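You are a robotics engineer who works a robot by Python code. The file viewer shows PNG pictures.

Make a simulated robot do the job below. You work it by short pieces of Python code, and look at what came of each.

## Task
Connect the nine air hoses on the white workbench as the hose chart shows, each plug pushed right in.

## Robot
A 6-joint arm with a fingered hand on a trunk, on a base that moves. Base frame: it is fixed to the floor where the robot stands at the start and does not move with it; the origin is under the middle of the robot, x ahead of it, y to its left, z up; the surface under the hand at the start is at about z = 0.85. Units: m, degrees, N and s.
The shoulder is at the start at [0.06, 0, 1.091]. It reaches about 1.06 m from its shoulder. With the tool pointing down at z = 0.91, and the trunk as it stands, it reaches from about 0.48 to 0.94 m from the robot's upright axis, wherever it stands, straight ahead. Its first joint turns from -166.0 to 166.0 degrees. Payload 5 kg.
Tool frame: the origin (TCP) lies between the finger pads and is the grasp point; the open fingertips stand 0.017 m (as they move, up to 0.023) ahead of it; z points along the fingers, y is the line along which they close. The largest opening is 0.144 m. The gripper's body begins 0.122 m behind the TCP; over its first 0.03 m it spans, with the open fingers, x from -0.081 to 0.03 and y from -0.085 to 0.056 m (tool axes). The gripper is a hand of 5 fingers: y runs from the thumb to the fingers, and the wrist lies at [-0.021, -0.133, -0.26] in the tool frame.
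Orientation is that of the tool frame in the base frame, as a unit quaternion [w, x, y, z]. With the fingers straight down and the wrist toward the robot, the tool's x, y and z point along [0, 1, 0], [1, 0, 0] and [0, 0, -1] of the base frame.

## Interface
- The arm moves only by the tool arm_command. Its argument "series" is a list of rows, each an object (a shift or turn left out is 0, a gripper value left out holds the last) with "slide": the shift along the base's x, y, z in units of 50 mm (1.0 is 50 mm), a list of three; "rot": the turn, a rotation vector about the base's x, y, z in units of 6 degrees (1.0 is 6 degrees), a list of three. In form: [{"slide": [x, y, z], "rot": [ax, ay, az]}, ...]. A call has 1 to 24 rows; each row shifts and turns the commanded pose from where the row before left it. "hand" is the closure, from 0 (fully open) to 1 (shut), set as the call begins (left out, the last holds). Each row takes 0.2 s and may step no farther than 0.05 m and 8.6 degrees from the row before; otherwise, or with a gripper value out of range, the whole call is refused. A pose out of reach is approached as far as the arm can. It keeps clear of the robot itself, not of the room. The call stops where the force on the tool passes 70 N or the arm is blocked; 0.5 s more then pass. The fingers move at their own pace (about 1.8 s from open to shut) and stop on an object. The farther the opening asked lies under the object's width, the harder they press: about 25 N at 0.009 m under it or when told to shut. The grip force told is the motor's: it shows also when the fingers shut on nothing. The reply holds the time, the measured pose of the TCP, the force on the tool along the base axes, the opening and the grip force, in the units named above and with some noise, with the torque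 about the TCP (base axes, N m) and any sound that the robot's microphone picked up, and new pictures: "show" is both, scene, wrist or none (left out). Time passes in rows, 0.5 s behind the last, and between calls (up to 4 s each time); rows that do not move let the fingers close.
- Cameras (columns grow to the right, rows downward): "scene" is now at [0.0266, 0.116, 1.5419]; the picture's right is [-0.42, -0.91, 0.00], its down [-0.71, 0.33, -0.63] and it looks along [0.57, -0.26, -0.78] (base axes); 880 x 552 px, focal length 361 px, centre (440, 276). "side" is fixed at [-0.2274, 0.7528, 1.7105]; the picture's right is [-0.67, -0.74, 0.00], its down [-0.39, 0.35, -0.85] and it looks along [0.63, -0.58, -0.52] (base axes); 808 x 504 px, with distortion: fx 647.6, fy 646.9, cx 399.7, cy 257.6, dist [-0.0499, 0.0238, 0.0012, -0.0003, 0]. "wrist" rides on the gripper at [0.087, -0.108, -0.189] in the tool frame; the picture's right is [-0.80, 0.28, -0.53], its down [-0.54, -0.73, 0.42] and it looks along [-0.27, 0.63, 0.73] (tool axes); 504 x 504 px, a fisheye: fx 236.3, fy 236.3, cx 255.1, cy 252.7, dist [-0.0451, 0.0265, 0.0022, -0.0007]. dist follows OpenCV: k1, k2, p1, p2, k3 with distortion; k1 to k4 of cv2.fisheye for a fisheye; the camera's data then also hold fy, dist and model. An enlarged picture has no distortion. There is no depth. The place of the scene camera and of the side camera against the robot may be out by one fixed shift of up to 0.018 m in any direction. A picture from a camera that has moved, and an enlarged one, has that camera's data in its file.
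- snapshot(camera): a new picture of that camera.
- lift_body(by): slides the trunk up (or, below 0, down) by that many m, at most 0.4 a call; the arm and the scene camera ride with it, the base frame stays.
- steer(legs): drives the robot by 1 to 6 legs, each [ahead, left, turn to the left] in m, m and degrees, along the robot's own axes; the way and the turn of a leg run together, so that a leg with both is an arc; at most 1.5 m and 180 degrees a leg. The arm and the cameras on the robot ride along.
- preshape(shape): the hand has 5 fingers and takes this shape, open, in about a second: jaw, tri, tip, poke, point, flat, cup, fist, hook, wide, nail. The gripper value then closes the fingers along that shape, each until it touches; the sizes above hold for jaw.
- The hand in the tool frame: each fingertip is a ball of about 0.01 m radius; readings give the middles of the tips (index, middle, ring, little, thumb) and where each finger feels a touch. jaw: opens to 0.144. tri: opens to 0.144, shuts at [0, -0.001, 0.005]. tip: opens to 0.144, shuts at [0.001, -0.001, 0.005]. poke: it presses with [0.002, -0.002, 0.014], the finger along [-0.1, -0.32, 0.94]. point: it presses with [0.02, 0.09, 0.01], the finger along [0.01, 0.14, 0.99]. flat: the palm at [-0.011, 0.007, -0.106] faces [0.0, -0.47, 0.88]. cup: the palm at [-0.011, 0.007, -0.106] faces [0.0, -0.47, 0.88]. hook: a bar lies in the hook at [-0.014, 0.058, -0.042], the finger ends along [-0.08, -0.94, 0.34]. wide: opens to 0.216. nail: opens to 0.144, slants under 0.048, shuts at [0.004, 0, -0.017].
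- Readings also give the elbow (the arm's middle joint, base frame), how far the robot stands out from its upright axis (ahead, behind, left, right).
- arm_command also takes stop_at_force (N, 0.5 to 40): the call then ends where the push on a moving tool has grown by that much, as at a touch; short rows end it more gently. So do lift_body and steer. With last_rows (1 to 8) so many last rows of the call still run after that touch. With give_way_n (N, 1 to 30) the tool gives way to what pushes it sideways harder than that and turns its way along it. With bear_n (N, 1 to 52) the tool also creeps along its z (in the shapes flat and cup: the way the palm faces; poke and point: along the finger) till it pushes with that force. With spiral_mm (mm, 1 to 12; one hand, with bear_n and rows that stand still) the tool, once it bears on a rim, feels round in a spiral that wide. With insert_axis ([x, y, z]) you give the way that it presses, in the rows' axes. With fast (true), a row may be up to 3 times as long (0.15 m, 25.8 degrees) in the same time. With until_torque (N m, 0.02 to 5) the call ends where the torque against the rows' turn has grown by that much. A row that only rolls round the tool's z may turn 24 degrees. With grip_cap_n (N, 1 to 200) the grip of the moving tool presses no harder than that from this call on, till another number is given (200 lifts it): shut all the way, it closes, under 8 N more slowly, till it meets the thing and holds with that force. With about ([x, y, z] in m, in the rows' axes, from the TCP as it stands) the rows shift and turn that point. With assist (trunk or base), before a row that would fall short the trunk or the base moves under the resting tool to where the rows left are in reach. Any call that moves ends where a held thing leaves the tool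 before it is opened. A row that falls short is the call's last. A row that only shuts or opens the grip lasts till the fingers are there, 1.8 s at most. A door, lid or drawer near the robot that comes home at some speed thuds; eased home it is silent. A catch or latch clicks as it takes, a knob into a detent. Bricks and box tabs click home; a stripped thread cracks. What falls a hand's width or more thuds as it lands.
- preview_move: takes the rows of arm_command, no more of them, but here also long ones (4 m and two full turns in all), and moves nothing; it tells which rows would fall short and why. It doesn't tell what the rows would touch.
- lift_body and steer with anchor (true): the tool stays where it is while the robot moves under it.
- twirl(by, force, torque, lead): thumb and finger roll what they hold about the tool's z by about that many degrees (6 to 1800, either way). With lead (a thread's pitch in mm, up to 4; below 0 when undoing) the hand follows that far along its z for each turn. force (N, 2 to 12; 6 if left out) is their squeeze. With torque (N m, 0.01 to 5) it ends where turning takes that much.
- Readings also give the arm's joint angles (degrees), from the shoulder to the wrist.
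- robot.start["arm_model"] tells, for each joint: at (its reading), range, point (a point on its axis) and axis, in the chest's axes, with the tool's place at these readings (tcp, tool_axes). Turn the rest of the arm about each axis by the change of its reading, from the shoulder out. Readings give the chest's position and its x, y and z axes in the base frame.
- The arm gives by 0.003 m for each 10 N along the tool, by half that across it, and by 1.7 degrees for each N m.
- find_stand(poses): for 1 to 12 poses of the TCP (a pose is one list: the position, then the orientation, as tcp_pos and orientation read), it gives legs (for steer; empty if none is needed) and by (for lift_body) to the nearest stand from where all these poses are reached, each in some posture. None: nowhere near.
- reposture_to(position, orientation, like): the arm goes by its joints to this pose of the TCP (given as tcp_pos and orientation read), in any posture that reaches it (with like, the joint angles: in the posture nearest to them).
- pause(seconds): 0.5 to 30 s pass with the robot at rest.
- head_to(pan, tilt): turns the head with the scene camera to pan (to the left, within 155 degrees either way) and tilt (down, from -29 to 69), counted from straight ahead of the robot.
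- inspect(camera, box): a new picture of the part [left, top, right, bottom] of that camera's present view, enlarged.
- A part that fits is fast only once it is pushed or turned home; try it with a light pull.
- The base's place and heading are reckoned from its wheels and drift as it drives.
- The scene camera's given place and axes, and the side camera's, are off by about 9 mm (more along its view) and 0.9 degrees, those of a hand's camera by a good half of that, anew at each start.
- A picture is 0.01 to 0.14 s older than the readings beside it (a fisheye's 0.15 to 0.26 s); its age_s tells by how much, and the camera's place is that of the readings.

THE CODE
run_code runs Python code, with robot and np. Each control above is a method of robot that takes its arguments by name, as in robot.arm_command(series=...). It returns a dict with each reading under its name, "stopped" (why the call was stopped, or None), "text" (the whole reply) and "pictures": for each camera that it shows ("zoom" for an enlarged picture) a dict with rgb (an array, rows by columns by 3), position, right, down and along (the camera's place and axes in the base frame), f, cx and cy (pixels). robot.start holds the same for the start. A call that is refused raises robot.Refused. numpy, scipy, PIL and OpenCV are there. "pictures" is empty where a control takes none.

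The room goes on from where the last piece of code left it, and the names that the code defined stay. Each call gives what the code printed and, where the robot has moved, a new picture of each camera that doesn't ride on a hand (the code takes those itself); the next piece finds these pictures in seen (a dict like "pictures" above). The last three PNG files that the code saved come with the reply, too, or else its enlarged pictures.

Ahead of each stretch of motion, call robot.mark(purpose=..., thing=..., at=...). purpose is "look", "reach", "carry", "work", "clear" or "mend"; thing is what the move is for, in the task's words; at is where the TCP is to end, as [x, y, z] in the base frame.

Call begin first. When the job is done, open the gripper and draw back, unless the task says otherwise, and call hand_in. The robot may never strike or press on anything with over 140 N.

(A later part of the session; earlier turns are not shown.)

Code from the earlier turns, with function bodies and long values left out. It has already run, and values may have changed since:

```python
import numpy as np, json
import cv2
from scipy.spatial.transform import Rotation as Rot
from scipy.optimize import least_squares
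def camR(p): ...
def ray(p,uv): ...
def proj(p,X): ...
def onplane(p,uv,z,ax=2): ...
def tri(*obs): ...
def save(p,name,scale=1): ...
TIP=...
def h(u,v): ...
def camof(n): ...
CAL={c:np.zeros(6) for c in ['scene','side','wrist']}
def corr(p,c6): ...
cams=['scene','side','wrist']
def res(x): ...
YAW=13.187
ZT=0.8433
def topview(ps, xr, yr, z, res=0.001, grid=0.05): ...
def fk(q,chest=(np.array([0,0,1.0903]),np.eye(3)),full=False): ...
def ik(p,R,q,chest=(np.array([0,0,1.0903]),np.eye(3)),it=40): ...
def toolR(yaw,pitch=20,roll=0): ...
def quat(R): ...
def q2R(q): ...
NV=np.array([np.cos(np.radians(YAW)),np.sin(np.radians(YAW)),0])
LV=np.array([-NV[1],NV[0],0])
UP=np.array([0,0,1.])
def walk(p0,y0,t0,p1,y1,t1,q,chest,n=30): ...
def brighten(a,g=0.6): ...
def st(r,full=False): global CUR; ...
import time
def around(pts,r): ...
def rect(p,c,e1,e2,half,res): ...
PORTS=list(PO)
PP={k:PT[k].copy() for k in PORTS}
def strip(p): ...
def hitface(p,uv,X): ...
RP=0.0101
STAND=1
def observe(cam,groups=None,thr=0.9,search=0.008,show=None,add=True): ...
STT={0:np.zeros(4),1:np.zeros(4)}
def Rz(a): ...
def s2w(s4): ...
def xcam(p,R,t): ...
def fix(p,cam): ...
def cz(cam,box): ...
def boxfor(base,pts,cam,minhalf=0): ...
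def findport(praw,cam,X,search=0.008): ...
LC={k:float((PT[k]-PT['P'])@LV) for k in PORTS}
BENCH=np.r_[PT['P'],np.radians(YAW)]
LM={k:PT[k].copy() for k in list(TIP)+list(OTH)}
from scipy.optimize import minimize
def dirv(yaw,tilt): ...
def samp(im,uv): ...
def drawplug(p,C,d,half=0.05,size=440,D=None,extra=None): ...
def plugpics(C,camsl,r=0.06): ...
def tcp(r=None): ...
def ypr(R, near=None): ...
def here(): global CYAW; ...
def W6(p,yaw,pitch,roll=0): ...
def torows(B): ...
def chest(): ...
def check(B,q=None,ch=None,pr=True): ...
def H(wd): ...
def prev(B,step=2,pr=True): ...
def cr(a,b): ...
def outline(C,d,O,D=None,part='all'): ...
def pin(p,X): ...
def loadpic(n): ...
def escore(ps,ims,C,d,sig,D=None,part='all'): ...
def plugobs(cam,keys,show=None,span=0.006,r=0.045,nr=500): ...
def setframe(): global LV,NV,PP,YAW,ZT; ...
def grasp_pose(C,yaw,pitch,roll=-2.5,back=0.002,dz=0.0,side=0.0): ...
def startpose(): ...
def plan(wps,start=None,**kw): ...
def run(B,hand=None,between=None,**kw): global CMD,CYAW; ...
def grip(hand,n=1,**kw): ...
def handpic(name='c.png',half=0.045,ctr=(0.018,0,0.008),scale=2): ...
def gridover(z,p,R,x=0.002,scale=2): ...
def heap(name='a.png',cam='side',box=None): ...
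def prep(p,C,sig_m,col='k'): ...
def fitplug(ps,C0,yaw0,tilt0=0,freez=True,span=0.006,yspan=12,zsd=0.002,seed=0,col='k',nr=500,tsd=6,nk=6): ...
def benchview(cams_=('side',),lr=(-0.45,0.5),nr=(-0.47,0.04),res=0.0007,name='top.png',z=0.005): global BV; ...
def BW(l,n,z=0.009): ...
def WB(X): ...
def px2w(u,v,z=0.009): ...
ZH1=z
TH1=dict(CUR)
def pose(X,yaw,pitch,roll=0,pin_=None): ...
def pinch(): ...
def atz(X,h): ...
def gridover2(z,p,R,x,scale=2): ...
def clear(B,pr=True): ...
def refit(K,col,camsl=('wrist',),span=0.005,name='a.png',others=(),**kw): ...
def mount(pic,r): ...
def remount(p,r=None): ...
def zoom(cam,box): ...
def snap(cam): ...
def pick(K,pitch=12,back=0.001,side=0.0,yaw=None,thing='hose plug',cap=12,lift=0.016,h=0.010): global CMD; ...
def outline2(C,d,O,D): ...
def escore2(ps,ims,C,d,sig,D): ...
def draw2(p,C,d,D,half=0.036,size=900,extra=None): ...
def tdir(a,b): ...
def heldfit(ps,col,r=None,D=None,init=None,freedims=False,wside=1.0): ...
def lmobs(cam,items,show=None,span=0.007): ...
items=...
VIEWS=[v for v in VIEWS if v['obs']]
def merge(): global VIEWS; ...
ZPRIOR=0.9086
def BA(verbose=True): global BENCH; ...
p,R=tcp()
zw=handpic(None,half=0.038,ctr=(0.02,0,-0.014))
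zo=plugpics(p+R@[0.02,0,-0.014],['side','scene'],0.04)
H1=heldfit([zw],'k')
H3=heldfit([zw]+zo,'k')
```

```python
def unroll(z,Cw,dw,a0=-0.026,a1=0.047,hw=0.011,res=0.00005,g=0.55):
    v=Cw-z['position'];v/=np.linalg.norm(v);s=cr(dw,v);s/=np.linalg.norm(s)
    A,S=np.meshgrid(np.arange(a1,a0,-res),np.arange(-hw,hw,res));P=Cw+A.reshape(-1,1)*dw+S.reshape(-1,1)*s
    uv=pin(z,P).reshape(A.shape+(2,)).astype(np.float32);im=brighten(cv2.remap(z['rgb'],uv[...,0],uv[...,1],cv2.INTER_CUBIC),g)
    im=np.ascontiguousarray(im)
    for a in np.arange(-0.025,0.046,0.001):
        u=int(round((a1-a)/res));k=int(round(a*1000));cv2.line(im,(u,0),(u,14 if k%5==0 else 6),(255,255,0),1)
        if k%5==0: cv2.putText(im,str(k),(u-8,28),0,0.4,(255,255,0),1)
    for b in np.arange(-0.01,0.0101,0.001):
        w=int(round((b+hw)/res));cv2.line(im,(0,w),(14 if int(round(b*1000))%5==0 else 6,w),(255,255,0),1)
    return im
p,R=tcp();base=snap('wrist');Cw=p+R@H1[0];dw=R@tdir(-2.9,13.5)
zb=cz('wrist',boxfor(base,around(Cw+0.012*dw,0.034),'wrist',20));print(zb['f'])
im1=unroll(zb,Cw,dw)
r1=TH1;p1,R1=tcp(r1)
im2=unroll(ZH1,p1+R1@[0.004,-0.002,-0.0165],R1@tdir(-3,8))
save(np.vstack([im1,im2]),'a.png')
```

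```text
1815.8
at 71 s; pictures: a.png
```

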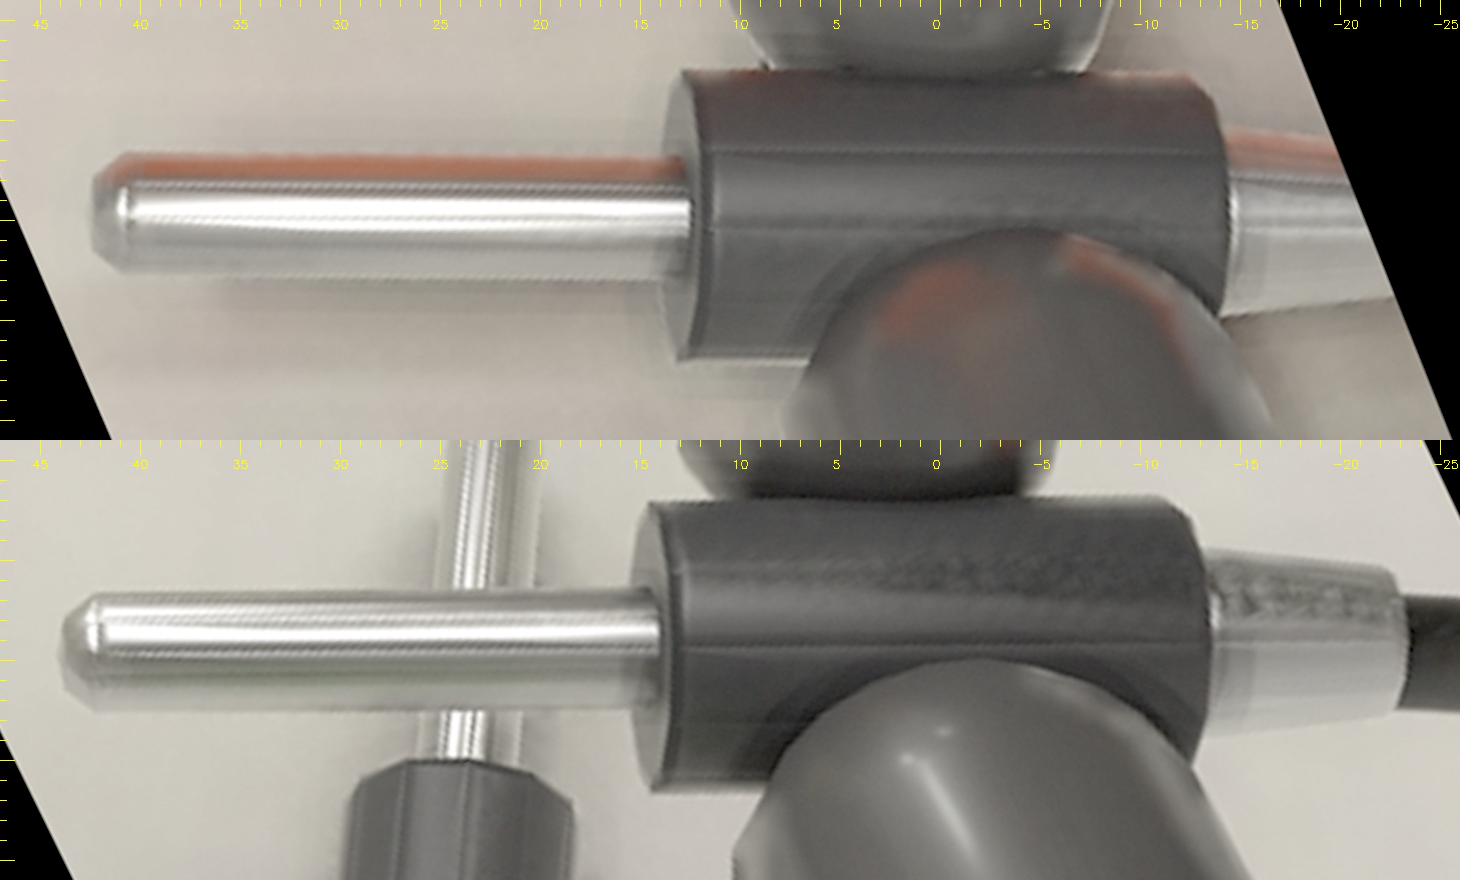

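```python
DIM=dict(rb=0.00725,lb=0.0256,rp=0.00305,lp=0.0294,ch=0.0017,re=0.0015)
def escore3(p,im,C,d,sig):
    P,N,T=outline2(C,d,p['position'],DIM);df=samp(im,pin(p,P-N*sig))-samp(im,pin(p,P+N*sig));g=np.sqrt((df[:,:3]**2).sum(1));br=df[:,:3].mean(1)
    s=np.zeros(len(T));fr=(P-C)@d>0
    m=T==0;s[m]=0.6*df[m,3]+0.5*np.tanh(g[m]/60)
    m=T==1;s[m]=0.7*np.tanh(g[m]/22)
    m=T==2;s[m]=0.3*df[m,3]+0.9*np.tanh(g[m]/50)*(df[m,3]>-0.02)
    m=T==3;s[m]=0.6*np.tanh(g[m]/25)*(df[m,3]<0.25)
    m=T==4;s[m]=np.tanh(np.clip(-br[m],0,None)/50)*0+0.5*np.abs(df[m,3])+0.5*np.tanh(g[m]/60)
    m=T==5;s[m]=np.tanh(g[m]/25)
    def mean(m): return s[m].mean() if m.any() else 0.
    return 0.8*mean(T==0)+2*mean(T==1)+mean(T==5)+1.2*mean((T==2)&fr)+0.8*mean((T==2)&~fr)+(0.35*mean((T==3)&fr)+0.5*mean(T==4) if (T==4).any() else 0.35*mean((T==3)&~fr)+0.5*mean((T==2)&fr))
def contactmid(r=None):
    r=r or CUR;t=r.get('touch');fm=(np.array(r['fingertips'][0])+r['fingertips'][4])/2+[0,0.001,0.0012]
    return (np.array(t[0])+t[4])/2*0.6+0.4*fm if t and t[0] is not None and t[4] is not None else fm
def held(col,z=None,r=None,name='a.png',force=None):
    r=r or CUR;p,R=tcp(r);M=contactmid(r)
    if z is None:
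        base=snap('wrist');z=cz('wrist',boxfor(base,around(p+R@(M+[0.013,0,0.002]),0.037),'wrist',20))
    O=R.T@(z['position']-p);v=(M-O)/np.linalg.norm(M-O);d0=tdir(-2,13);s=cr(d0,v);s/=np.linalg.norm(s);e=cr(v,s)  # e: along plug in the image plane
    def pose_(x,g):
        a=np.radians(x[2]*2);g=np.radians(g);d=np.cos(g)*(np.cos(a)*e+np.sin(a)*s)+np.sin(g)*v
        C=M+x[0]*0.001*d+x[1]*0.001*s;return C,d
    rng=np.random.default_rng(0);st_=None;g0=-12
    for sig in(0.0009,0.00045):
        im=prep(z,p+R@M,sig*0.8,col)
        def f(x):
            C,d=pose_(x,x[3]*3);return -escore3(z,im,p+R@C,R@d,sig)
        if st_ is None:
            c=rng.uniform(-1,1,(700,4))*[6,2.5,11,8]+[0,0,0,-4];vv=np.array([f(k) for k in c]);st_=c[np.argsort(vv)[:8]]
        rs=sorted([minimize(f,k,method='Nelder-Mead',options=dict(initial_simplex=np.vstack([k,k+np.eye(4)*sig*1200]),xatol=0.03,fatol=1e-3,maxfev=160)) for k in st_],key=lambda q:q.fun);st_=[q.x for q in rs[:4]]
    xb=rs[0].x;sig=0.0002;im=prep(z,p+R@M,sig*0.7,col);prof=[]
    for g in (np.arange(xb[3]*3-13.5,xb[3]*3+13.6,1.5) if force is None else [force]):
        def f(x):
            C,d=pose_(x,g);return -escore3(z,im,p+R@C,R@d,sig)
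        C0,d0_=pose_(xb,xb[3]*3);tip0=C0+d0_*0.042
        # keep the tip's place in the picture
        x=xb[:3].copy();x[0]=minimize(lambda a:np.linalg.norm(pin(z,(p+R@(lambda Cd:Cd[0]+Cd[1]*0.042)(pose_([a[0],x[1],x[2]],g)))[None])-pin(z,(p+R@tip0)[None])),[x[0]],method='Nelder-Mead',options=dict(initial_simplex=[[x[0]],[x[0]+1]],xatol=0.02,fatol=0.05)).x[0]
        q=minimize(f,x,method='Nelder-Mead',options=dict(initial_simplex=np.vstack([x,x+np.eye(3)*0.3]),xatol=0.02,fatol=1e-3,maxfev=70));prof.append((g,-q.fun,q.x))
    sc=np.array([a[1] for a in prof]);w=np.exp((sc-sc.max())/0.04);i=sc.argmax();w[np.abs(np.arange(len(w))-i)>2]=0;w/=w.sum()
    g=float(w@[a[0] for a in prof]);x=w@np.array([a[2] for a in prof]);C,d=pose_(x,g);tip=C+d*(DIM['lb']/2+DIM['lp'])
    a,b=np.degrees(np.arcsin(d[1])),np.degrees(np.arctan2(d[2],d[0]))
    print('held C',C.round(4),'yaw %.1f pitch %.1f g %.1f'%(a,b,g),'tip',tip.round(4),'prof',' '.join('%.0f:%.2f'%(q[0],q[1]) for q in prof))
    Cw,dw=p+R@C,R@d;im=unroll(z,Cw,dw);vv=Cw-z['position'];vv/=np.linalg.norm(vv);ss=cr(dw,vv);ss/=np.linalg.norm(ss);nn=cr(dw,ss)
    P,N,T=outline2(Cw,dw,z['position'],DIM)
    for X,t in zip(P,T):
        u=X-z['position'];X=z['position']+u*((Cw-z['position'])@nn)/(u@nn);cv2.circle(im,(int((0.047-(X-Cw)@dw)/0.00005*16),int(((X-Cw)@ss+0.011)/0.00005*16)),26,(255,255,0) if t not in(3,4) else (0,255,255),-1,cv2.LINE_AA,4)
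    if name: save(im,name)
    return dict(C=C,d=d,tip=tip,yaw=a,pitch=b,g=g,z=z,v=v)
t0=time.time();HD=held('k');print(time.time()-t0);_=held('k',ZH1,TH1,'b.png')
```

```text
held C [ 0.0041 -0.0018 -0.0147] yaw 3.5 pitch 24.2 g -0.8 tip [0.0426 0.0008 0.0025] prof -16:2.92 -14:2.93 -13:2.97 -11:3.03 -10:3.00 -8:3.02 -7:3.07 -5:3.18 -4:3.26 -2:3.60 -1:3.66 1:2.99 2:2.78 4:3.33 5:3.33 7:3.35 8:2.58 10:2.49 11:2.43
8.09897494316101
held C [ 0.0054 -0.0013 -0.0163] yaw 0.3 pitch 14.6 g -10.7 tip [ 0.0463 -0.0011 -0.0057] prof -23:3.51 -22:3.62 -20:3.69 -19:3.73 -17:4.00 -16:4.12 -14:4.37 -13:4.52 -11:4.63 -10:4.60 -8:4.50 -7:4.28 -5:4.01 -4:3.81 -2:3.68 -1:3.59 1:3.46 2:3.25 4:2.64
at 71 s; pictures: a.png, b.png
```

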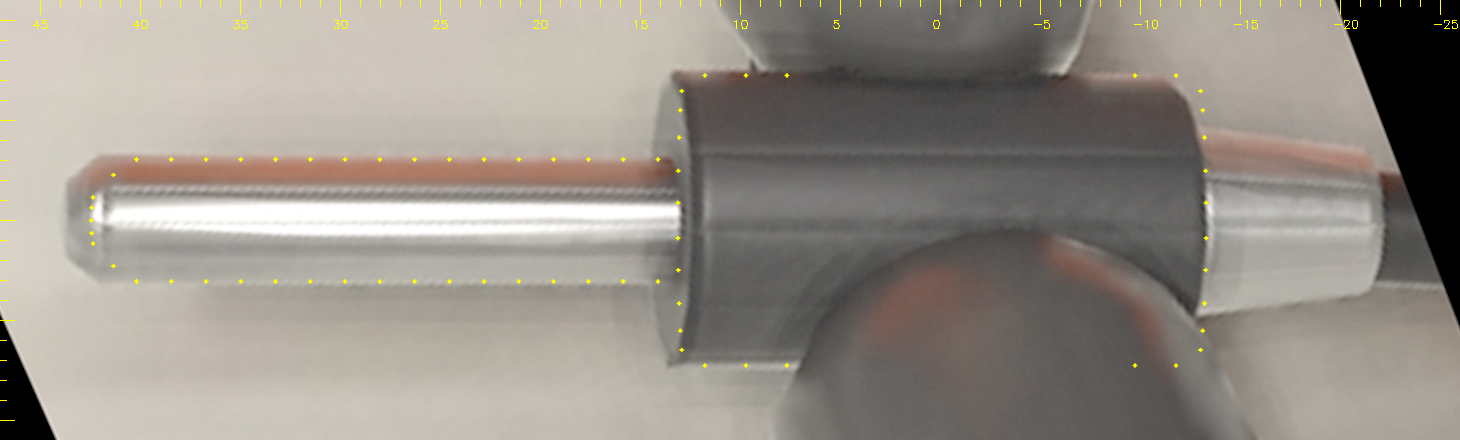

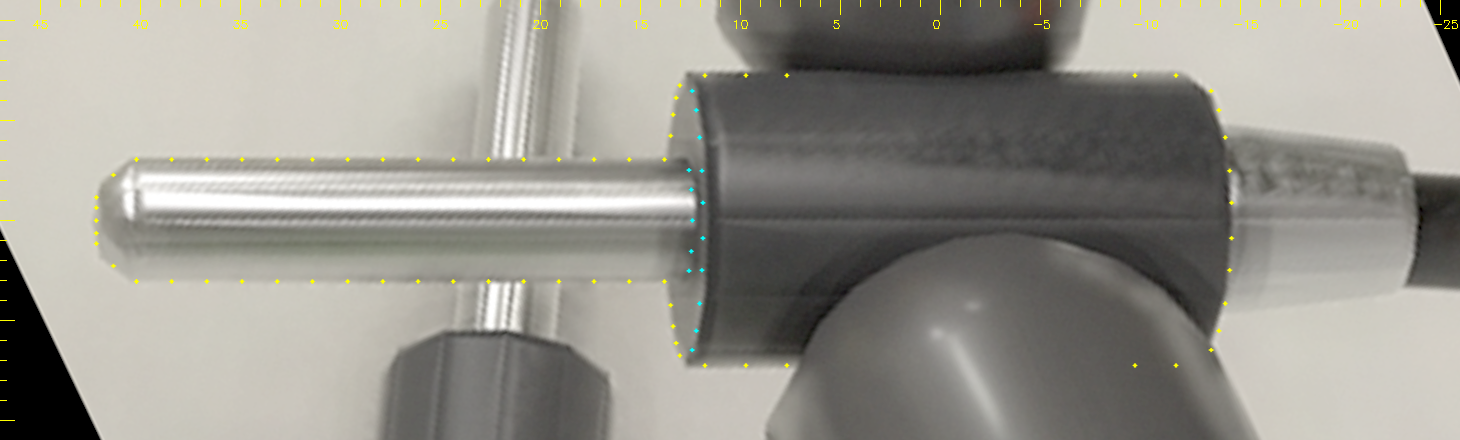

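```python
def held(col,z=None,r=None,name='a.png',grange=None):
    r=r or CUR;p,R=tcp(r);M=contactmid(r)
    if z is None:
        base=snap('wrist');z=cz('wrist',boxfor(base,around(p+R@(M+[0.013,0,0.002]),0.037),'wrist',20))
    O=R.T@(z['position']-p);v=(M-O)/np.linalg.norm(M-O);d0=tdir(-2,13);s=cr(d0,v);s/=np.linalg.norm(s);e=cr(v,s)
    def pose_(x,g):
        a=np.radians(x[2]*2);g=np.radians(g);d=np.cos(g)*(np.cos(a)*e+np.sin(a)*s)+np.sin(g)*v
        C=M+x[0]*0.001*d+x[1]*0.001*s;return C,d
    rng=np.random.default_rng(0);st_=None
    for sig in(0.0009,0.00045):
        im=prep(z,p+R@M,sig*0.8,col)
        def f(x):
            C,d=pose_(x,x[3]*3);return -escore3(z,im,p+R@C,R@d,sig)
        if st_ is None:
            c=rng.uniform(-1,1,(700,4))*[6,2.5,11,8]+[0,0,0,-4];vv=np.array([f(k) for k in c]);st_=c[np.argsort(vv)[:8]]
        rs=sorted([minimize(f,k,method='Nelder-Mead',options=dict(initial_simplex=np.vstack([k,k+np.eye(4)*sig*1200]),xatol=0.03,fatol=1e-3,maxfev=160)) for k in st_],key=lambda q:q.fun);st_=[q.x for q in rs[:4]]
    xb=rs[0].x;sig=0.0002;im=prep(z,p+R@M,sig*0.7,col);prof=[]
    for g in (np.arange(xb[3]*3-16.5,xb[3]*3+16.6,1.5) if grange is None else np.arange(grange[0],grange[1]+0.1,1.0)):
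        def f(x):
            C,d=pose_(x,g);return -escore3(z,im,p+R@C,R@d,sig)
        xs=[xb[:3]+[k,0,0] for k in np.arange(-2.5,2.6,0.25)];x=xs[int(np.argmin([f(k) for k in xs]))]
        q=minimize(f,x,method='Nelder-Mead',options=dict(initial_simplex=np.vstack([x,x+np.eye(3)*0.2]),xatol=0.02,fatol=1e-3,maxfev=50));prof.append((g,-q.fun,q.x))
    sc=np.array([a[1] for a in prof]);w=np.exp((sc-sc.max())/0.05);i=sc.argmax();w[np.abs(np.arange(len(w))-i)>2]=0;w/=w.sum()
    g=float(w@[a[0] for a in prof]);x=w@np.array([a[2] for a in prof]);C,d=pose_(x,g);tip=C+d*(DIM['lb']/2+DIM['lp'])
    a,b=np.degrees(np.arcsin(d[1])),np.degrees(np.arctan2(d[2],d[0]))
    print('held C',C.round(4),'yaw %.1f pitch %.1f g %.1f'%(a,b,g),'tip',tip.round(4),'prof',' '.join('%.0f:%.2f'%(q[0],q[1]) for q in prof))
    Cw,dw=p+R@C,R@d;im=unroll(z,Cw,dw);vv=Cw-z['position'];vv/=np.linalg.norm(vv);ss=cr(dw,vv);ss/=np.linalg.norm(ss);nn=cr(dw,ss)
    P,N,T=outline2(Cw,dw,z['position'],DIM)
    for X,t in zip(P,T):
        u=X-z['position'];X=z['position']+u*((Cw-z['position'])@nn)/(u@nn);cv2.circle(im,(int((0.047-(X-Cw)@dw)/0.00005*16),int(((X-Cw)@ss+0.011)/0.00005*16)),26,(255,255,0) if t not in(3,4) else (0,255,255),-1,cv2.LINE_AA,4)
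    if name: save(im,name)
    return dict(C=C,d=d,tip=tip,yaw=a,pitch=b,g=g,z=z,v=v)
HD=held('k')
def inspose(HD,port,gap,roll=0,dl=0,dz=0):
    # tool pose that puts the held pin on the port's axis, tip 'gap' before the face
    R0=toolR(YAW,HD['pitch'],roll);dw=R0@HD['d'];ax=cr(dw,NV);Rc=Rot.from_rotvec(ax/max(np.linalg.norm(ax),1e-9)*np.arcsin(min(1,np.linalg.norm(ax)))).as_matrix();R=Rc@R0
    X=PP[port]-gap*NV+dl*LV+dz*UP;return W6(X-R@HD['tip'],*ypr(R,YAW))
for roll in [0,15,25]:
    G=inspose(HD,'LJO',-0.0294,roll);print(roll,G.round(3));clear([G]);check(plan([inspose(HD,'LJO',0.02,roll),G]))
```

```text
held C [ 0.005  -0.0021 -0.0145] yaw -1.3 pitch 15.3 g -11.0 tip [ 0.0457 -0.003  -0.0034] prof -19:3.56 -17:3.69 -16:3.82 -14:3.96 -13:4.07 -11:4.15 -10:4.12 -8:3.96 -7:3.72 -5:3.42 -4:3.37 -2:3.61 -1:3.71 1:3.54 2:3.50 4:3.31 5:3.36 7:3.36 8:3.38 10:3.28 11:3.07 13:2.91 14:2.92
0 [ 0.656  0.297  0.893 11.855 15.268 -0.   ]
  clearance to boxes [('thTip', 4), ('thIP', 4), ('ixTip', 5)] to bench [('thIP', 49), ('thTip', 49)]
rows 13 end q [-40.  33.   0.  73. -70. 100. 101.] err 0.0000 margins [122.  85.  27.  94.  64.  65.] j6min 22 maxstep 21.0 wrist n max -0.099
15 [ 0.655  0.301  0.893 11.808 14.913 14.996]
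  clearance to boxes [('thTip', 4), ('thIP', 4), ('ixTip', 5)] to bench [('ixDIP', 44), ('ixTip', 44)]
rows 13 end q [-35.  28.   0.  78. -52.  88. 102.] err 0.0000 margins [127.  87.  27. 112.  76.  66.] j6min 22 maxstep 17.0 wrist n max -0.099
25 [ 0.654  0.304  0.894 11.718 14.65  24.993]
  clearance to boxes [('thTip', 4), ('thIP', 4), ('ixTip', 5)] to bench [('ixDIP', 36), ('ixTip', 41)]
rows 13 end q [-31.  25.   0.  81. -40.  80.  99.] err 0.0000 margins [132.  87.  27. 124.  84.  70.] j6min 22 maxstep 14.0 wrist n max -0.099
at 71 s; pictures: a.png
```

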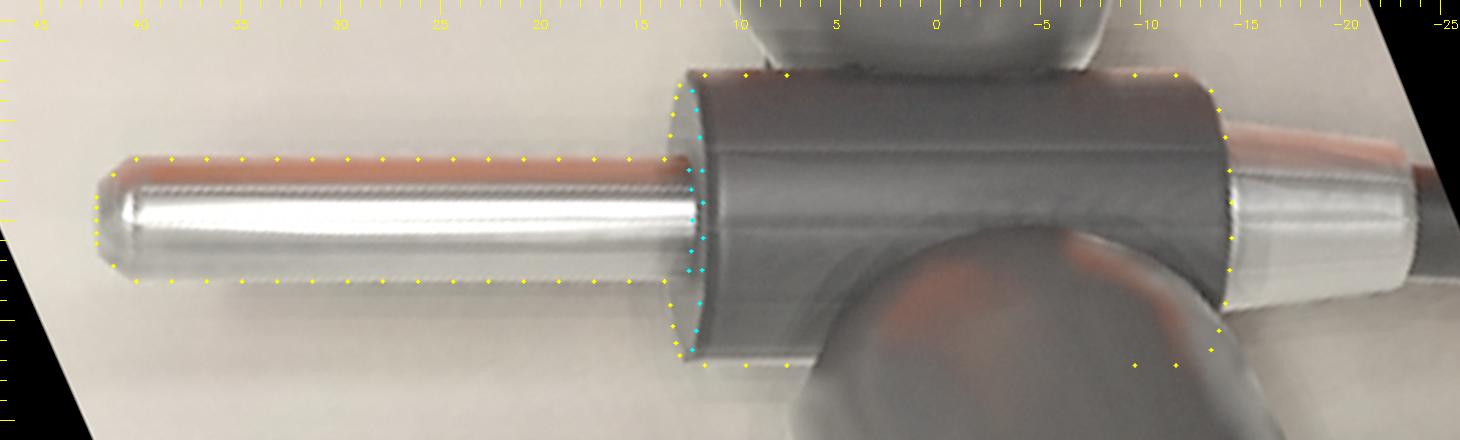

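```python
G=inspose(HD,'LJO',0.018,15)
robot.mark(purpose='carry',thing='black hose plug to LEFT JAW OUT',at=G[:3].tolist())
B=plan([pose(BW(0.25,-0.10,0.04),80,13,3),pose(BW(0.285,-0.09,0.054),50,14,10),G],v=0.015,w=6);check(B);clear(B)
r=run(B)
HD=held('k')
def portviews(port,HD,name='b.png',camsl=('wrist','side','scene'),size=480,half=0.04):
    p,R=tcp();X=PP[port];ims=[];Cw=p+R@HD['C'];dw=R@HD['d']
    ring=np.array([X+RP*(np.cos(a)*LV+np.sin(a)*UP) for a in np.linspace(0,2*np.pi,24,endpoint=False)]+[X])
    zs={}
    for cam in camsl:
        base=snap(cam);b=boxfor(base,around(np.array([X,Cw]),0.025),cam,25)
        if b is None: continue
        z=cz(cam,b);zs[cam]=z;ims.append(draw2(z,Cw,dw,DIM,half=half+0.008,size=size,extra=ring))
    save(np.hstack(ims),name);tip=p+R@HD['tip']-X
    print('tip to port: gap %.1f l %.1f z %.1f mm; axis off: yaw %.1f tilt %.1f'%(-tip@NV*1000,tip@LV*1000,tip[2]*1000,np.degrees(np.arcsin(dw@LV)),np.degrees(np.arcsin(dw[2]))))
    return zs
zs=portviews('LJO',HD)
```

```text
rows 17 end q [-37.  20.   0.  88. -52.  85. 106.] err 0.0000 margins [125.  86.  27. 112.  79.  66.] j6min 22 maxstep 10.0 wrist n max -0.147
  clearance to boxes [('ixPIP', 24), ('ixDIP', 40), ('mid', 40)] to bench [('thIP', 15), ('thTip', 15)]
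t 74.8 p [0.6094, 0.2903, 0.8924] F [-0.4, 0.4, -0.6] T [0.01, 0.01, 0.04] w 0.0068 g 5.1 q [-36.7, 20.1, 0.0, 89.0, -51.5, 84.5, 106.0] stop None {'touch': [[0.0029, 0.0063, -0.0135], None, None, None, [0.0047, -0.0077, -0.0131]]}
  >> ['touch: [[0.0029, 0.0063, -0.0135], -, -, -, [0.0047, -0.0077, -0.0131]]']
  err mm [ 0.7 -0.2 -1. ] deg [ 0.12 -0.03  0.24]
held C [ 0.0056 -0.0035 -0.0127] yaw -8.4 pitch 2.8 g -25.1 tip [ 0.0473 -0.0096 -0.0106] prof -27:3.68 -26:3.64 -24:3.69 -23:3.62 -21:3.55 -20:3.45 -18:3.28 -17:3.06 -15:2.97 -14:2.94 -12:2.94 -11:2.89 -9:2.89 -8:2.98 -6:3.04 -5:3.03 -3:3.01 -2:3.11 -0:3.13 1:3.12 3:3.31 4:3.18 6:3.10
tip to port: gap 17.5 l 4.1 z 7.8 mm; axis off: yaw 3.7 tilt 13.7
at 79 s; pictures: scene, side, a.png, b.png
```

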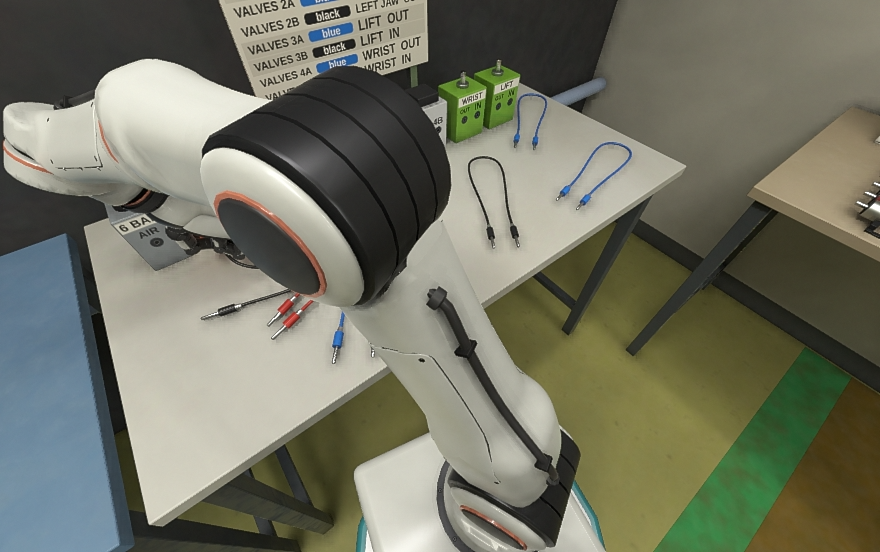

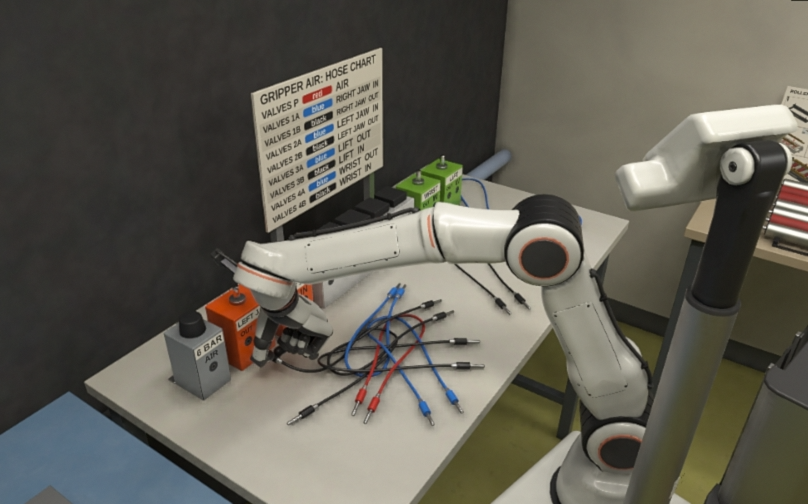

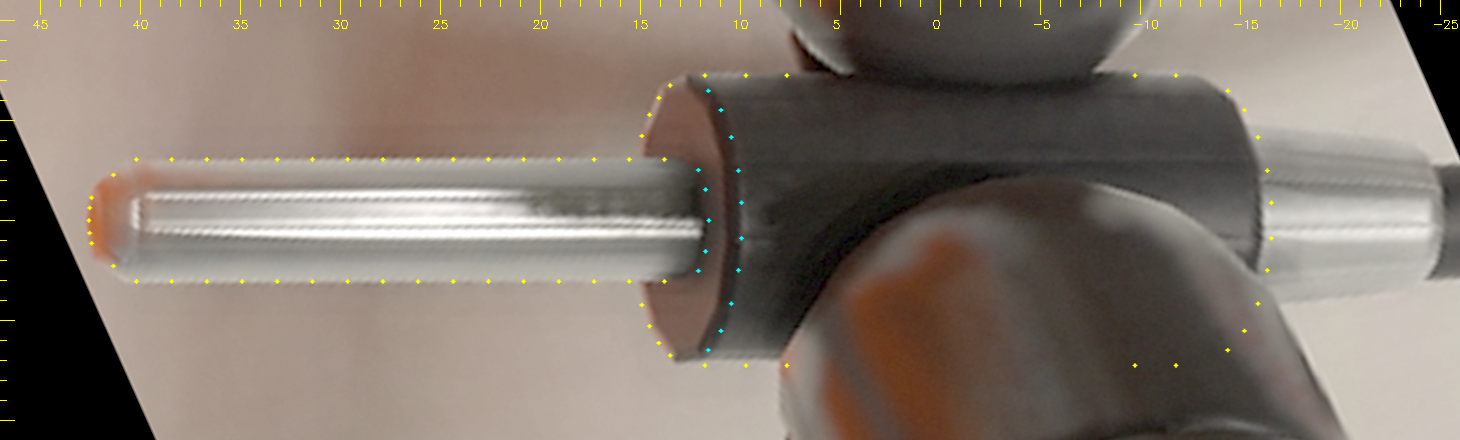

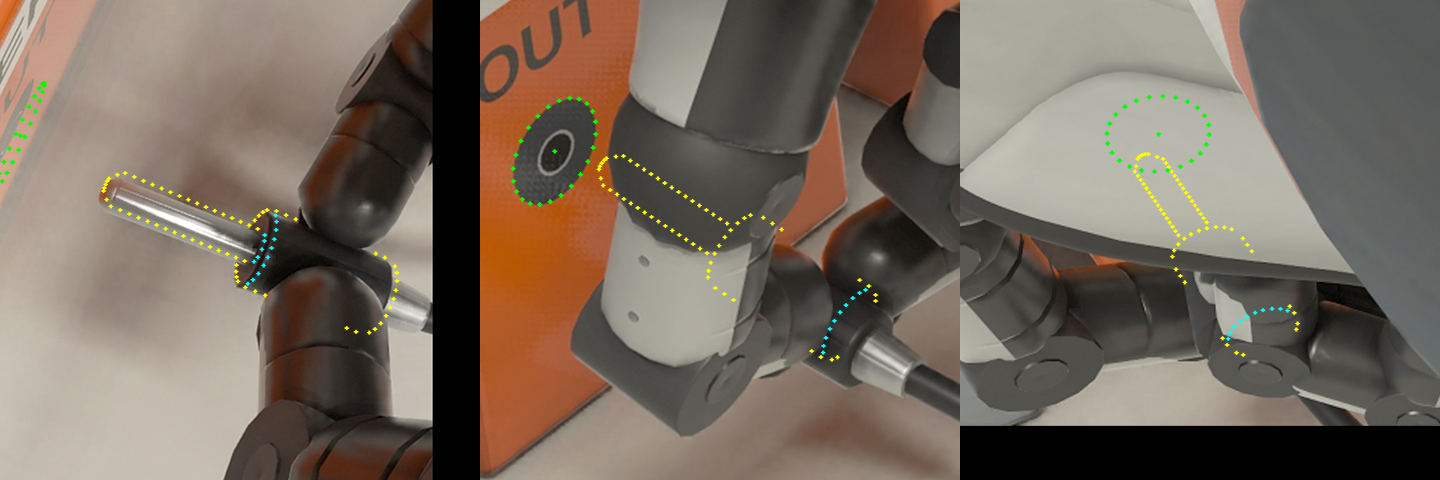

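```python
r=robot.snapshot(camera='wrist');print(r['text'],[k for k in r]);print(CUR['fingertips'])
HD=held('k');zs=portviews('LJO',HD,size=700,camsl=('wrist','side'),half=0.035)
heap('c.png')
```

```text
taken ['stopped', 'text', 'taken', 'pictures']
[[0.0032, 0.0123, -0.0148], [-0.0115, -0.0034, -0.0826], [-0.0355, -0.0059, -0.0929], [-0.053, -0.0068, -0.1002], [0.0033, -0.0168, -0.018]]
held C [ 0.0053 -0.0038 -0.0123] yaw -6.1 pitch 8.9 g -18.7 tip [ 0.0467 -0.0083 -0.0058] prof -19:3.32 -17:3.12 -16:2.92 -14:2.83 -13:3.01 -11:2.84 -10:2.85 -8:2.87 -7:2.96 -5:3.05 -4:3.06 -2:3.00 -1:3.06 1:3.13 2:3.18 4:3.32 5:3.14 7:3.07 8:3.11 10:3.12 11:3.25 13:3.09 14:3.05
tip to port: gap 16.9 l 4.1 z 2.8 mm; axis off: yaw 3.1 tilt 7.4
at 79 s; pictures: a.png, b.png, c.png
```

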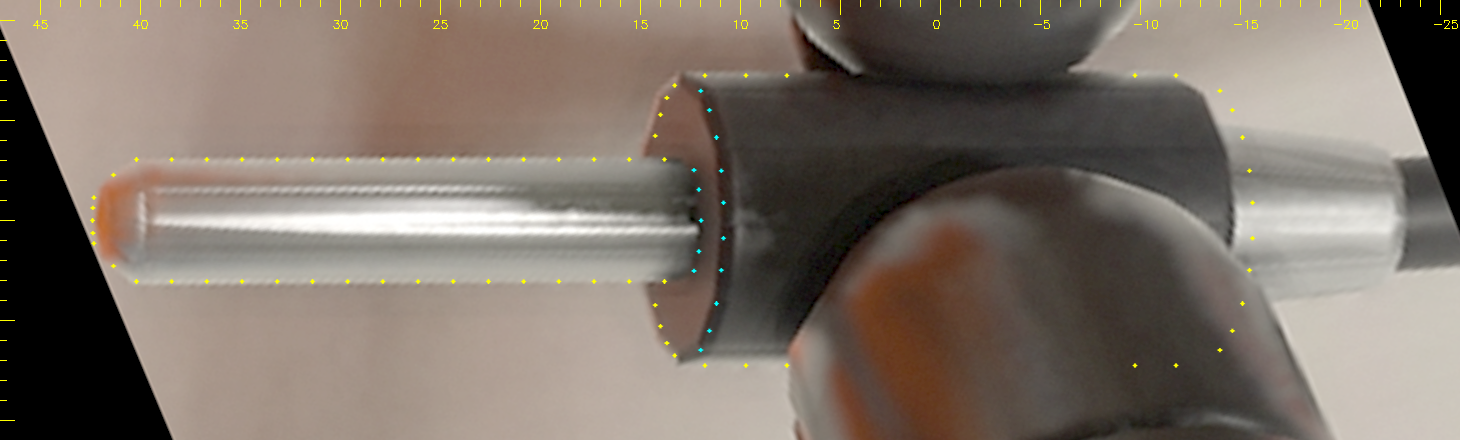

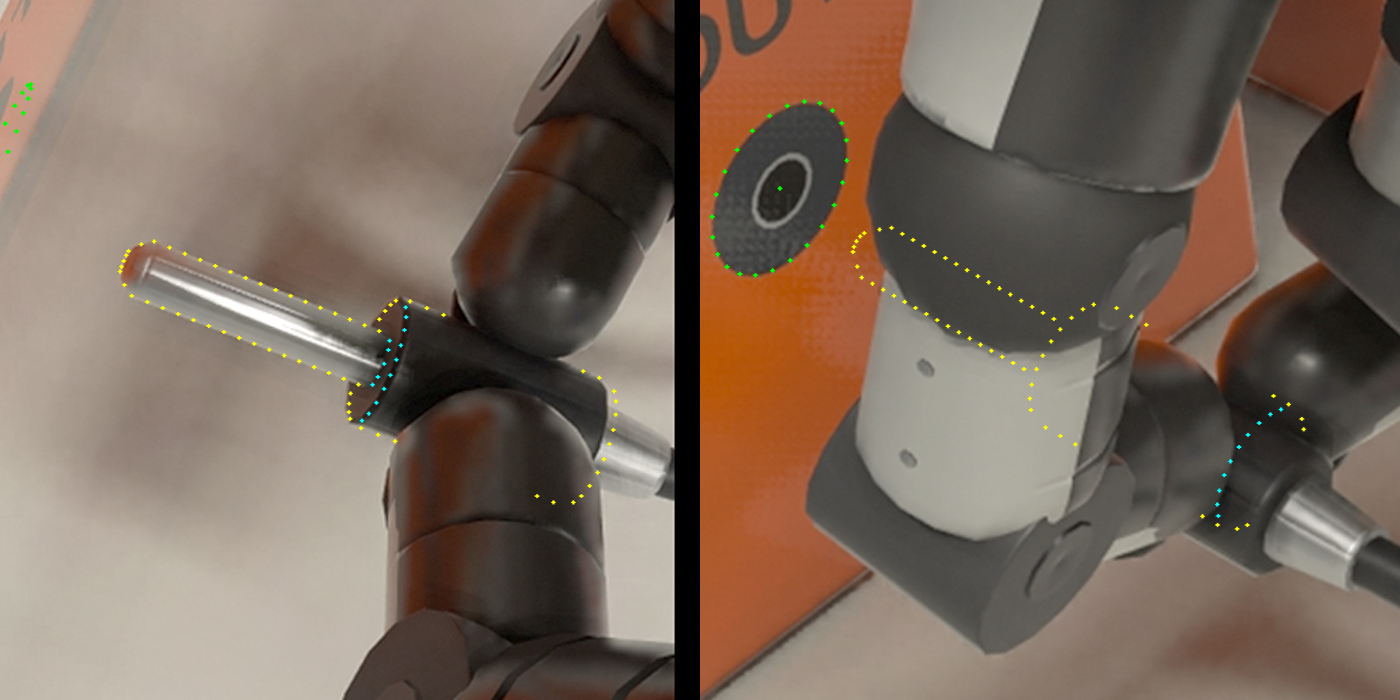

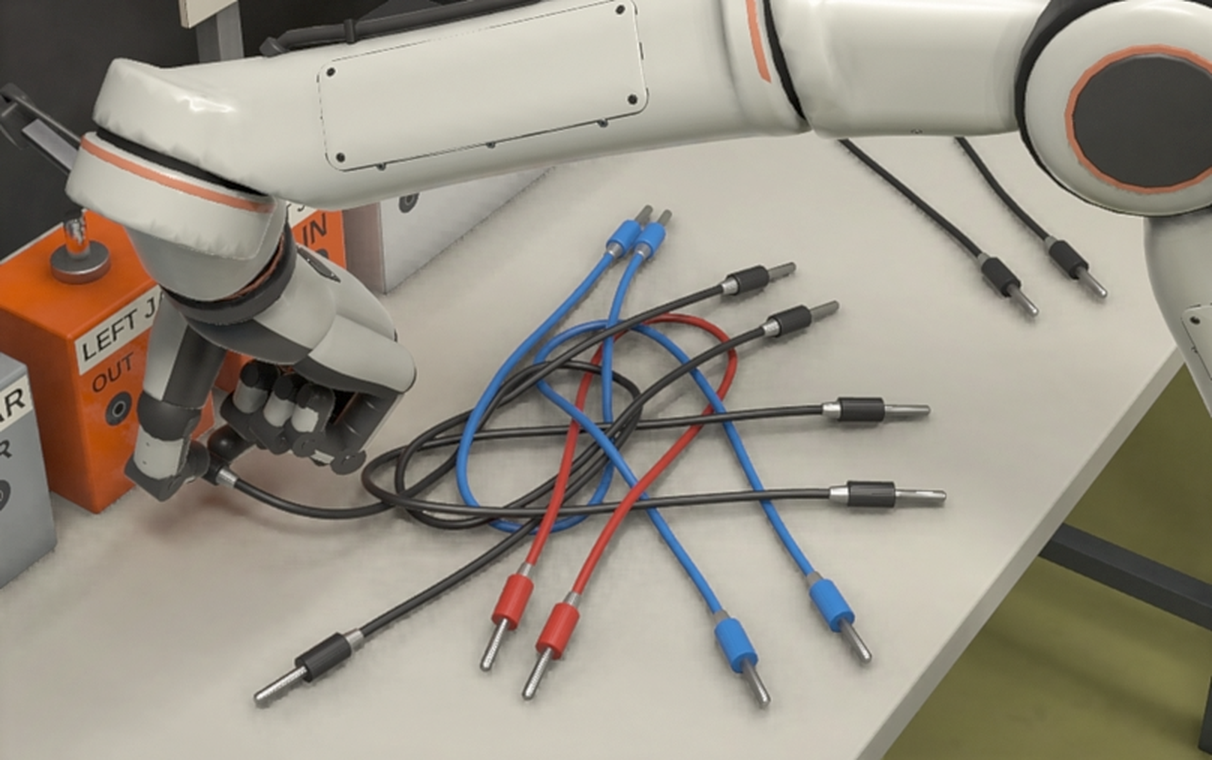

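```python
p,R=tcp();zw=HD['z'];zs2=plugpics(p+R@[-0.008,-0.003,-0.011],['side'],0.028)[0]
save(brighten(zs2['rgb'],0.6),'a.png',2);save(brighten(zw['rgb'],0.6),'b.png',2)
```

```text
at 79 s; pictures: a.png, b.png
```

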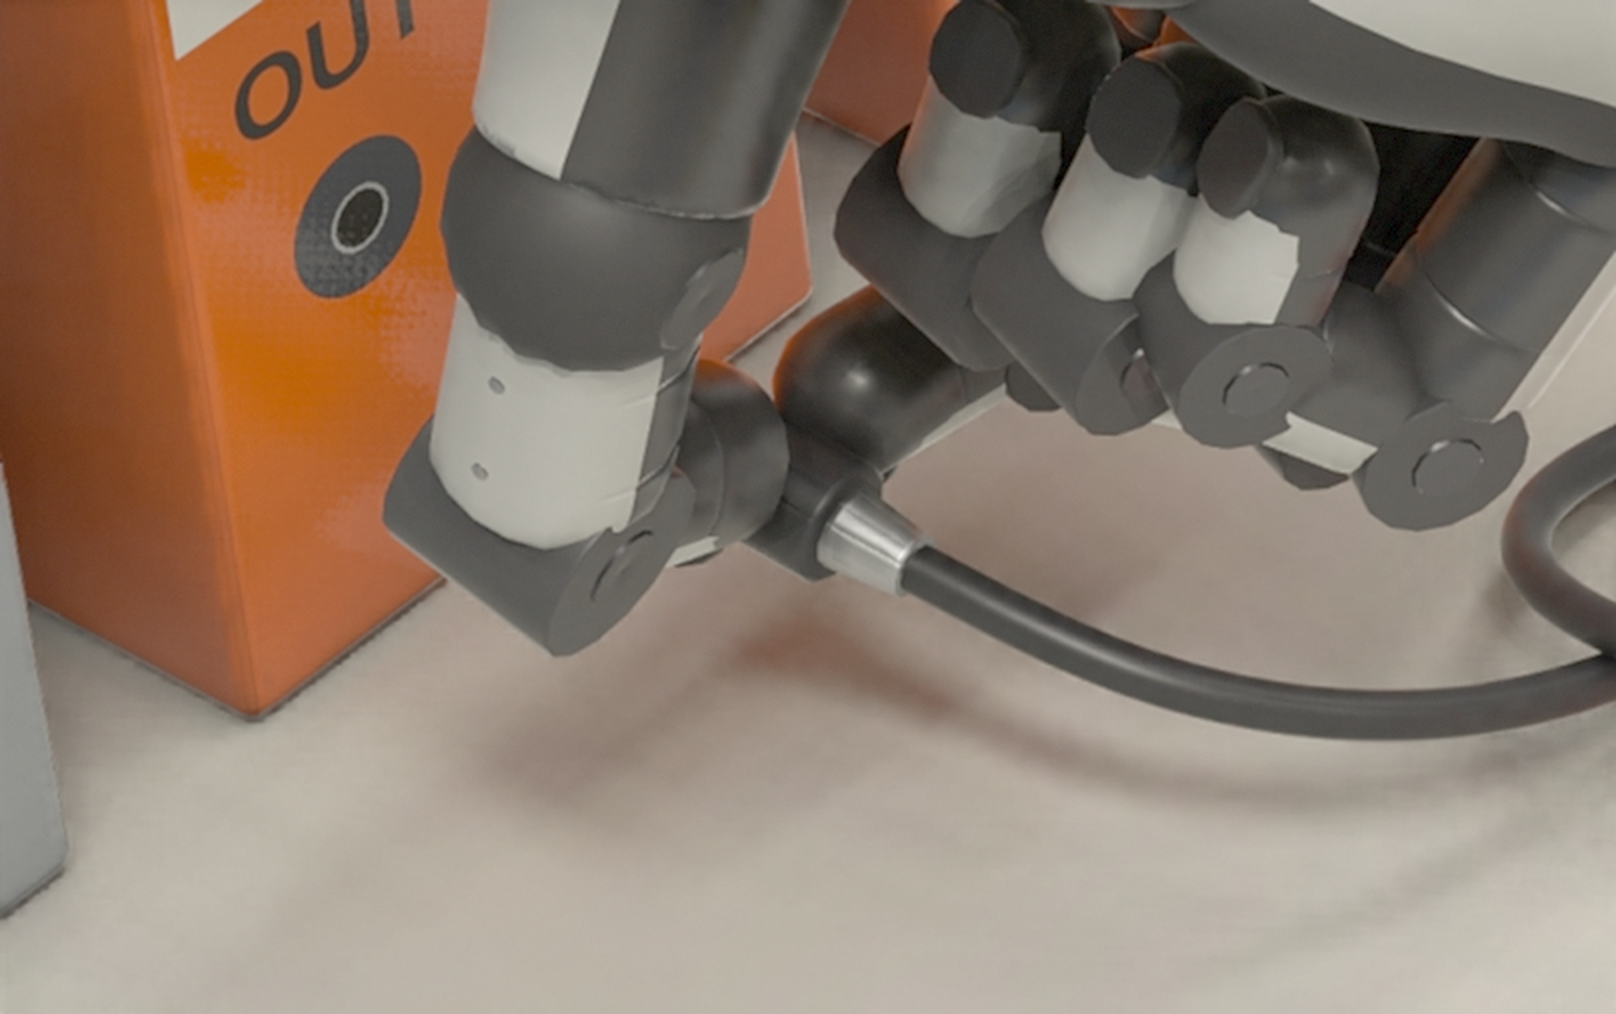

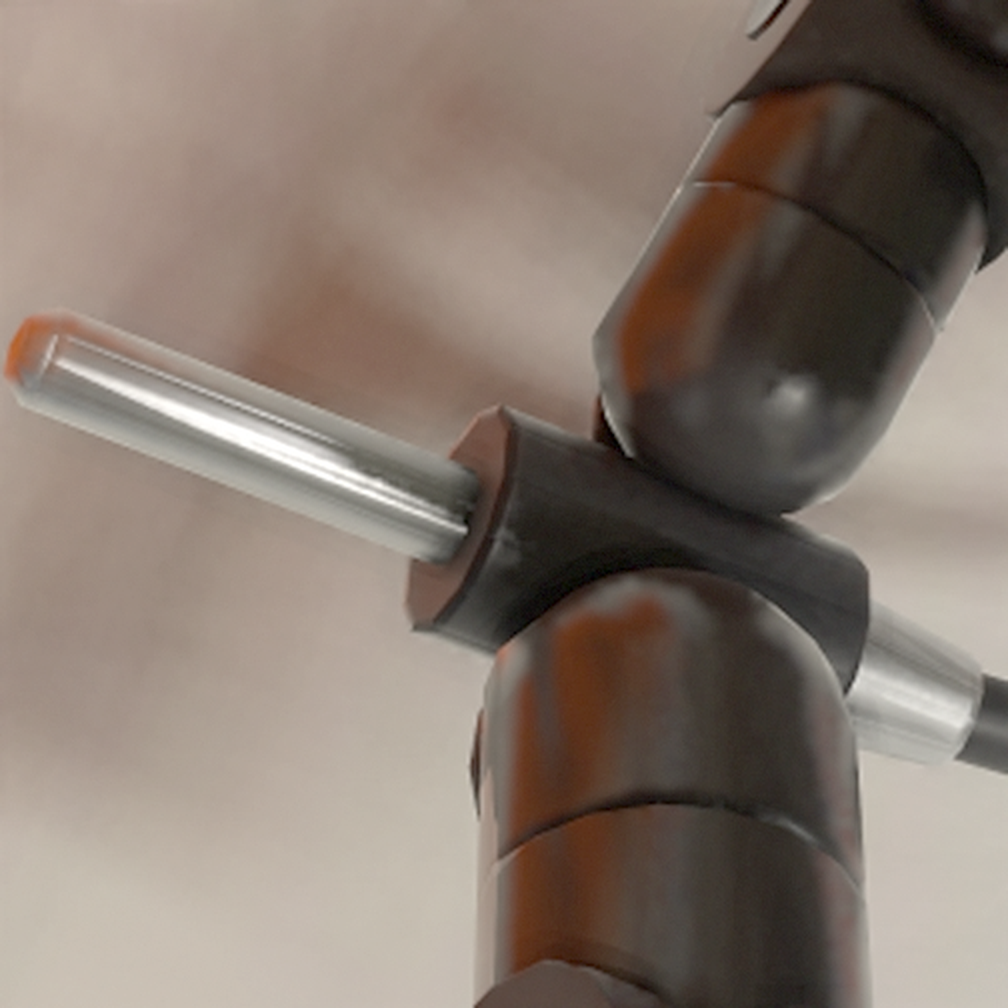

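```python
def solve_pts(obs,x0=None,g=None,gsd=1.0,zw=None,shift_sd=0.001):
    # obs: (pic, a along the plug from the sleeve's middle, uv, sd px)
    p,R=tcp();pics=[]
    for o in obs:
        if not any(o[0] is q for q in pics): pics.append(o[0])
    def f(x):
        C=x[:3];d=tdir(x[3],x[4]);r=[]
        for z,a,uv,sd in obs:
            i=[k for k,q in enumerate(pics) if q is z][0];sh=x[5:8] if i>0 else 0
            r+=list((pin(z,(p+R@(C+a*d)+sh)[None])[0]-uv)/sd)
        r+=list(x[5:8]/shift_sd)
        if g is not None:
            v=p+R@(C+0.0128*d)-pics[0]['position'];v/=np.linalg.norm(v);r.append((np.degrees(np.arcsin((R@d)@v))-g)/gsd)
        return np.array(r)
    s=least_squares(f,np.r_[0.004,-0.002,-0.012,-3,8,0,0,0],x_scale=[.001]*3+[1,1]+[.001]*3);x=s.x;d=tdir(x[3],x[4])
    print('C',x[:3].round(4),'yaw %.1f pitch %.1f'%(x[3],x[4]),'shift',x[5:].round(4),'res',s.fun.round(1))
    return dict(C=x[:3],d=d,tip=x[:3]+d*0.0422,yaw=x[3],pitch=x[4])
obs=[(zw,0.0422,h(14,350),1),(zw,0.0128,h(457,518),1),(zw,-0.0225,h(962,716),1.5),(zs2,-0.0225,h(913,570),1.5),(zs2,-0.0128,h(838,526),1.5)]
Ha=solve_pts(obs);Hb=solve_pts(obs,g=-18.5)
_=portviews('LJO',Hb,size=700,camsl=('wrist','side'),half=0.035)
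```

```text
C [ 0.0034 -0.001  -0.0077] yaw -4.8 pitch 12.3 shift [-0.0019 -0.0001 -0.0018] res [ 1.2 -0.  -0.6  0.7 -0.7 -0.7 -1.5 -1.9  1.1  1.2 -1.9 -0.1 -1.8]
C [ 0.0043 -0.0023 -0.0099] yaw -6.9 pitch 8.3 shift [-0.0027 -0.0003 -0.0026] res [ 0.9 -0.2  0.8  1.3 -2.3 -1.3 -1.4 -1.4  0.8  0.4 -2.7 -0.3 -2.6  2.5]
tip to port: gap 17.3 l 3.8 z 0.6 mm; axis off: yaw 3.7 tilt 8.1
at 79 s; pictures: b.png
```

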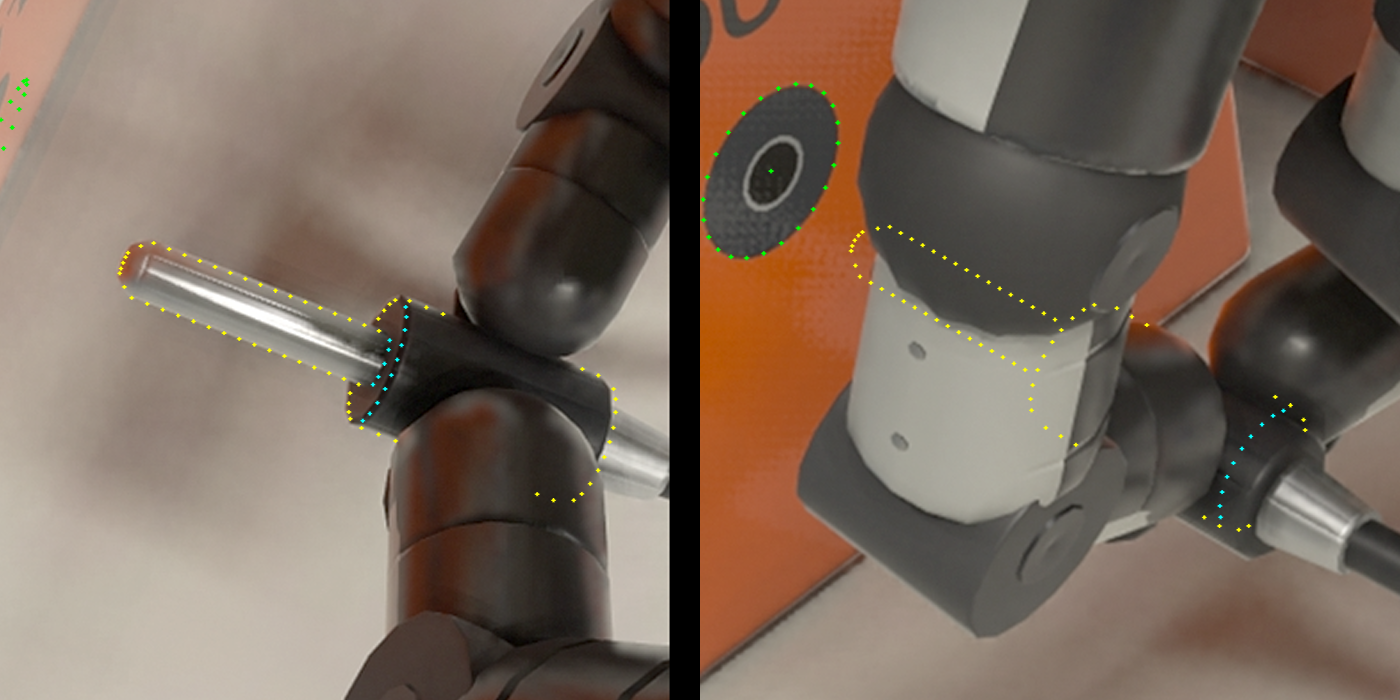

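```python
base=snap('wrist');zp=cz('wrist',boxfor(base,around(np.array([PP['LJO'],PP['LJI']]),0.016),'wrist',20))
def ringpts(X,r=RP,n=24): return np.array([X+r*(np.cos(a)*LV+np.sin(a)*UP) for a in np.linspace(0,2*np.pi,n,endpoint=False)])
im=np.ascontiguousarray(cv2.resize(zp['rgb'],None,fx=2,fy=2,interpolation=cv2.INTER_CUBIC))
for k in['LJO','LJI']:
    for q in pin(zp,np.vstack([ringpts(PP[k]),PP[k]])): cv2.circle(im,(int(q[0]*2+.5),int(q[1]*2+.5)),1,(0,255,0),-1)
save(im,'a.png');print(WB(zp['position']))
save(snap('wrist'),'b.png',2)
```

```text
[ 0.3056 -0.0179  0.2728]
at 79 s; pictures: a.png, b.png
```

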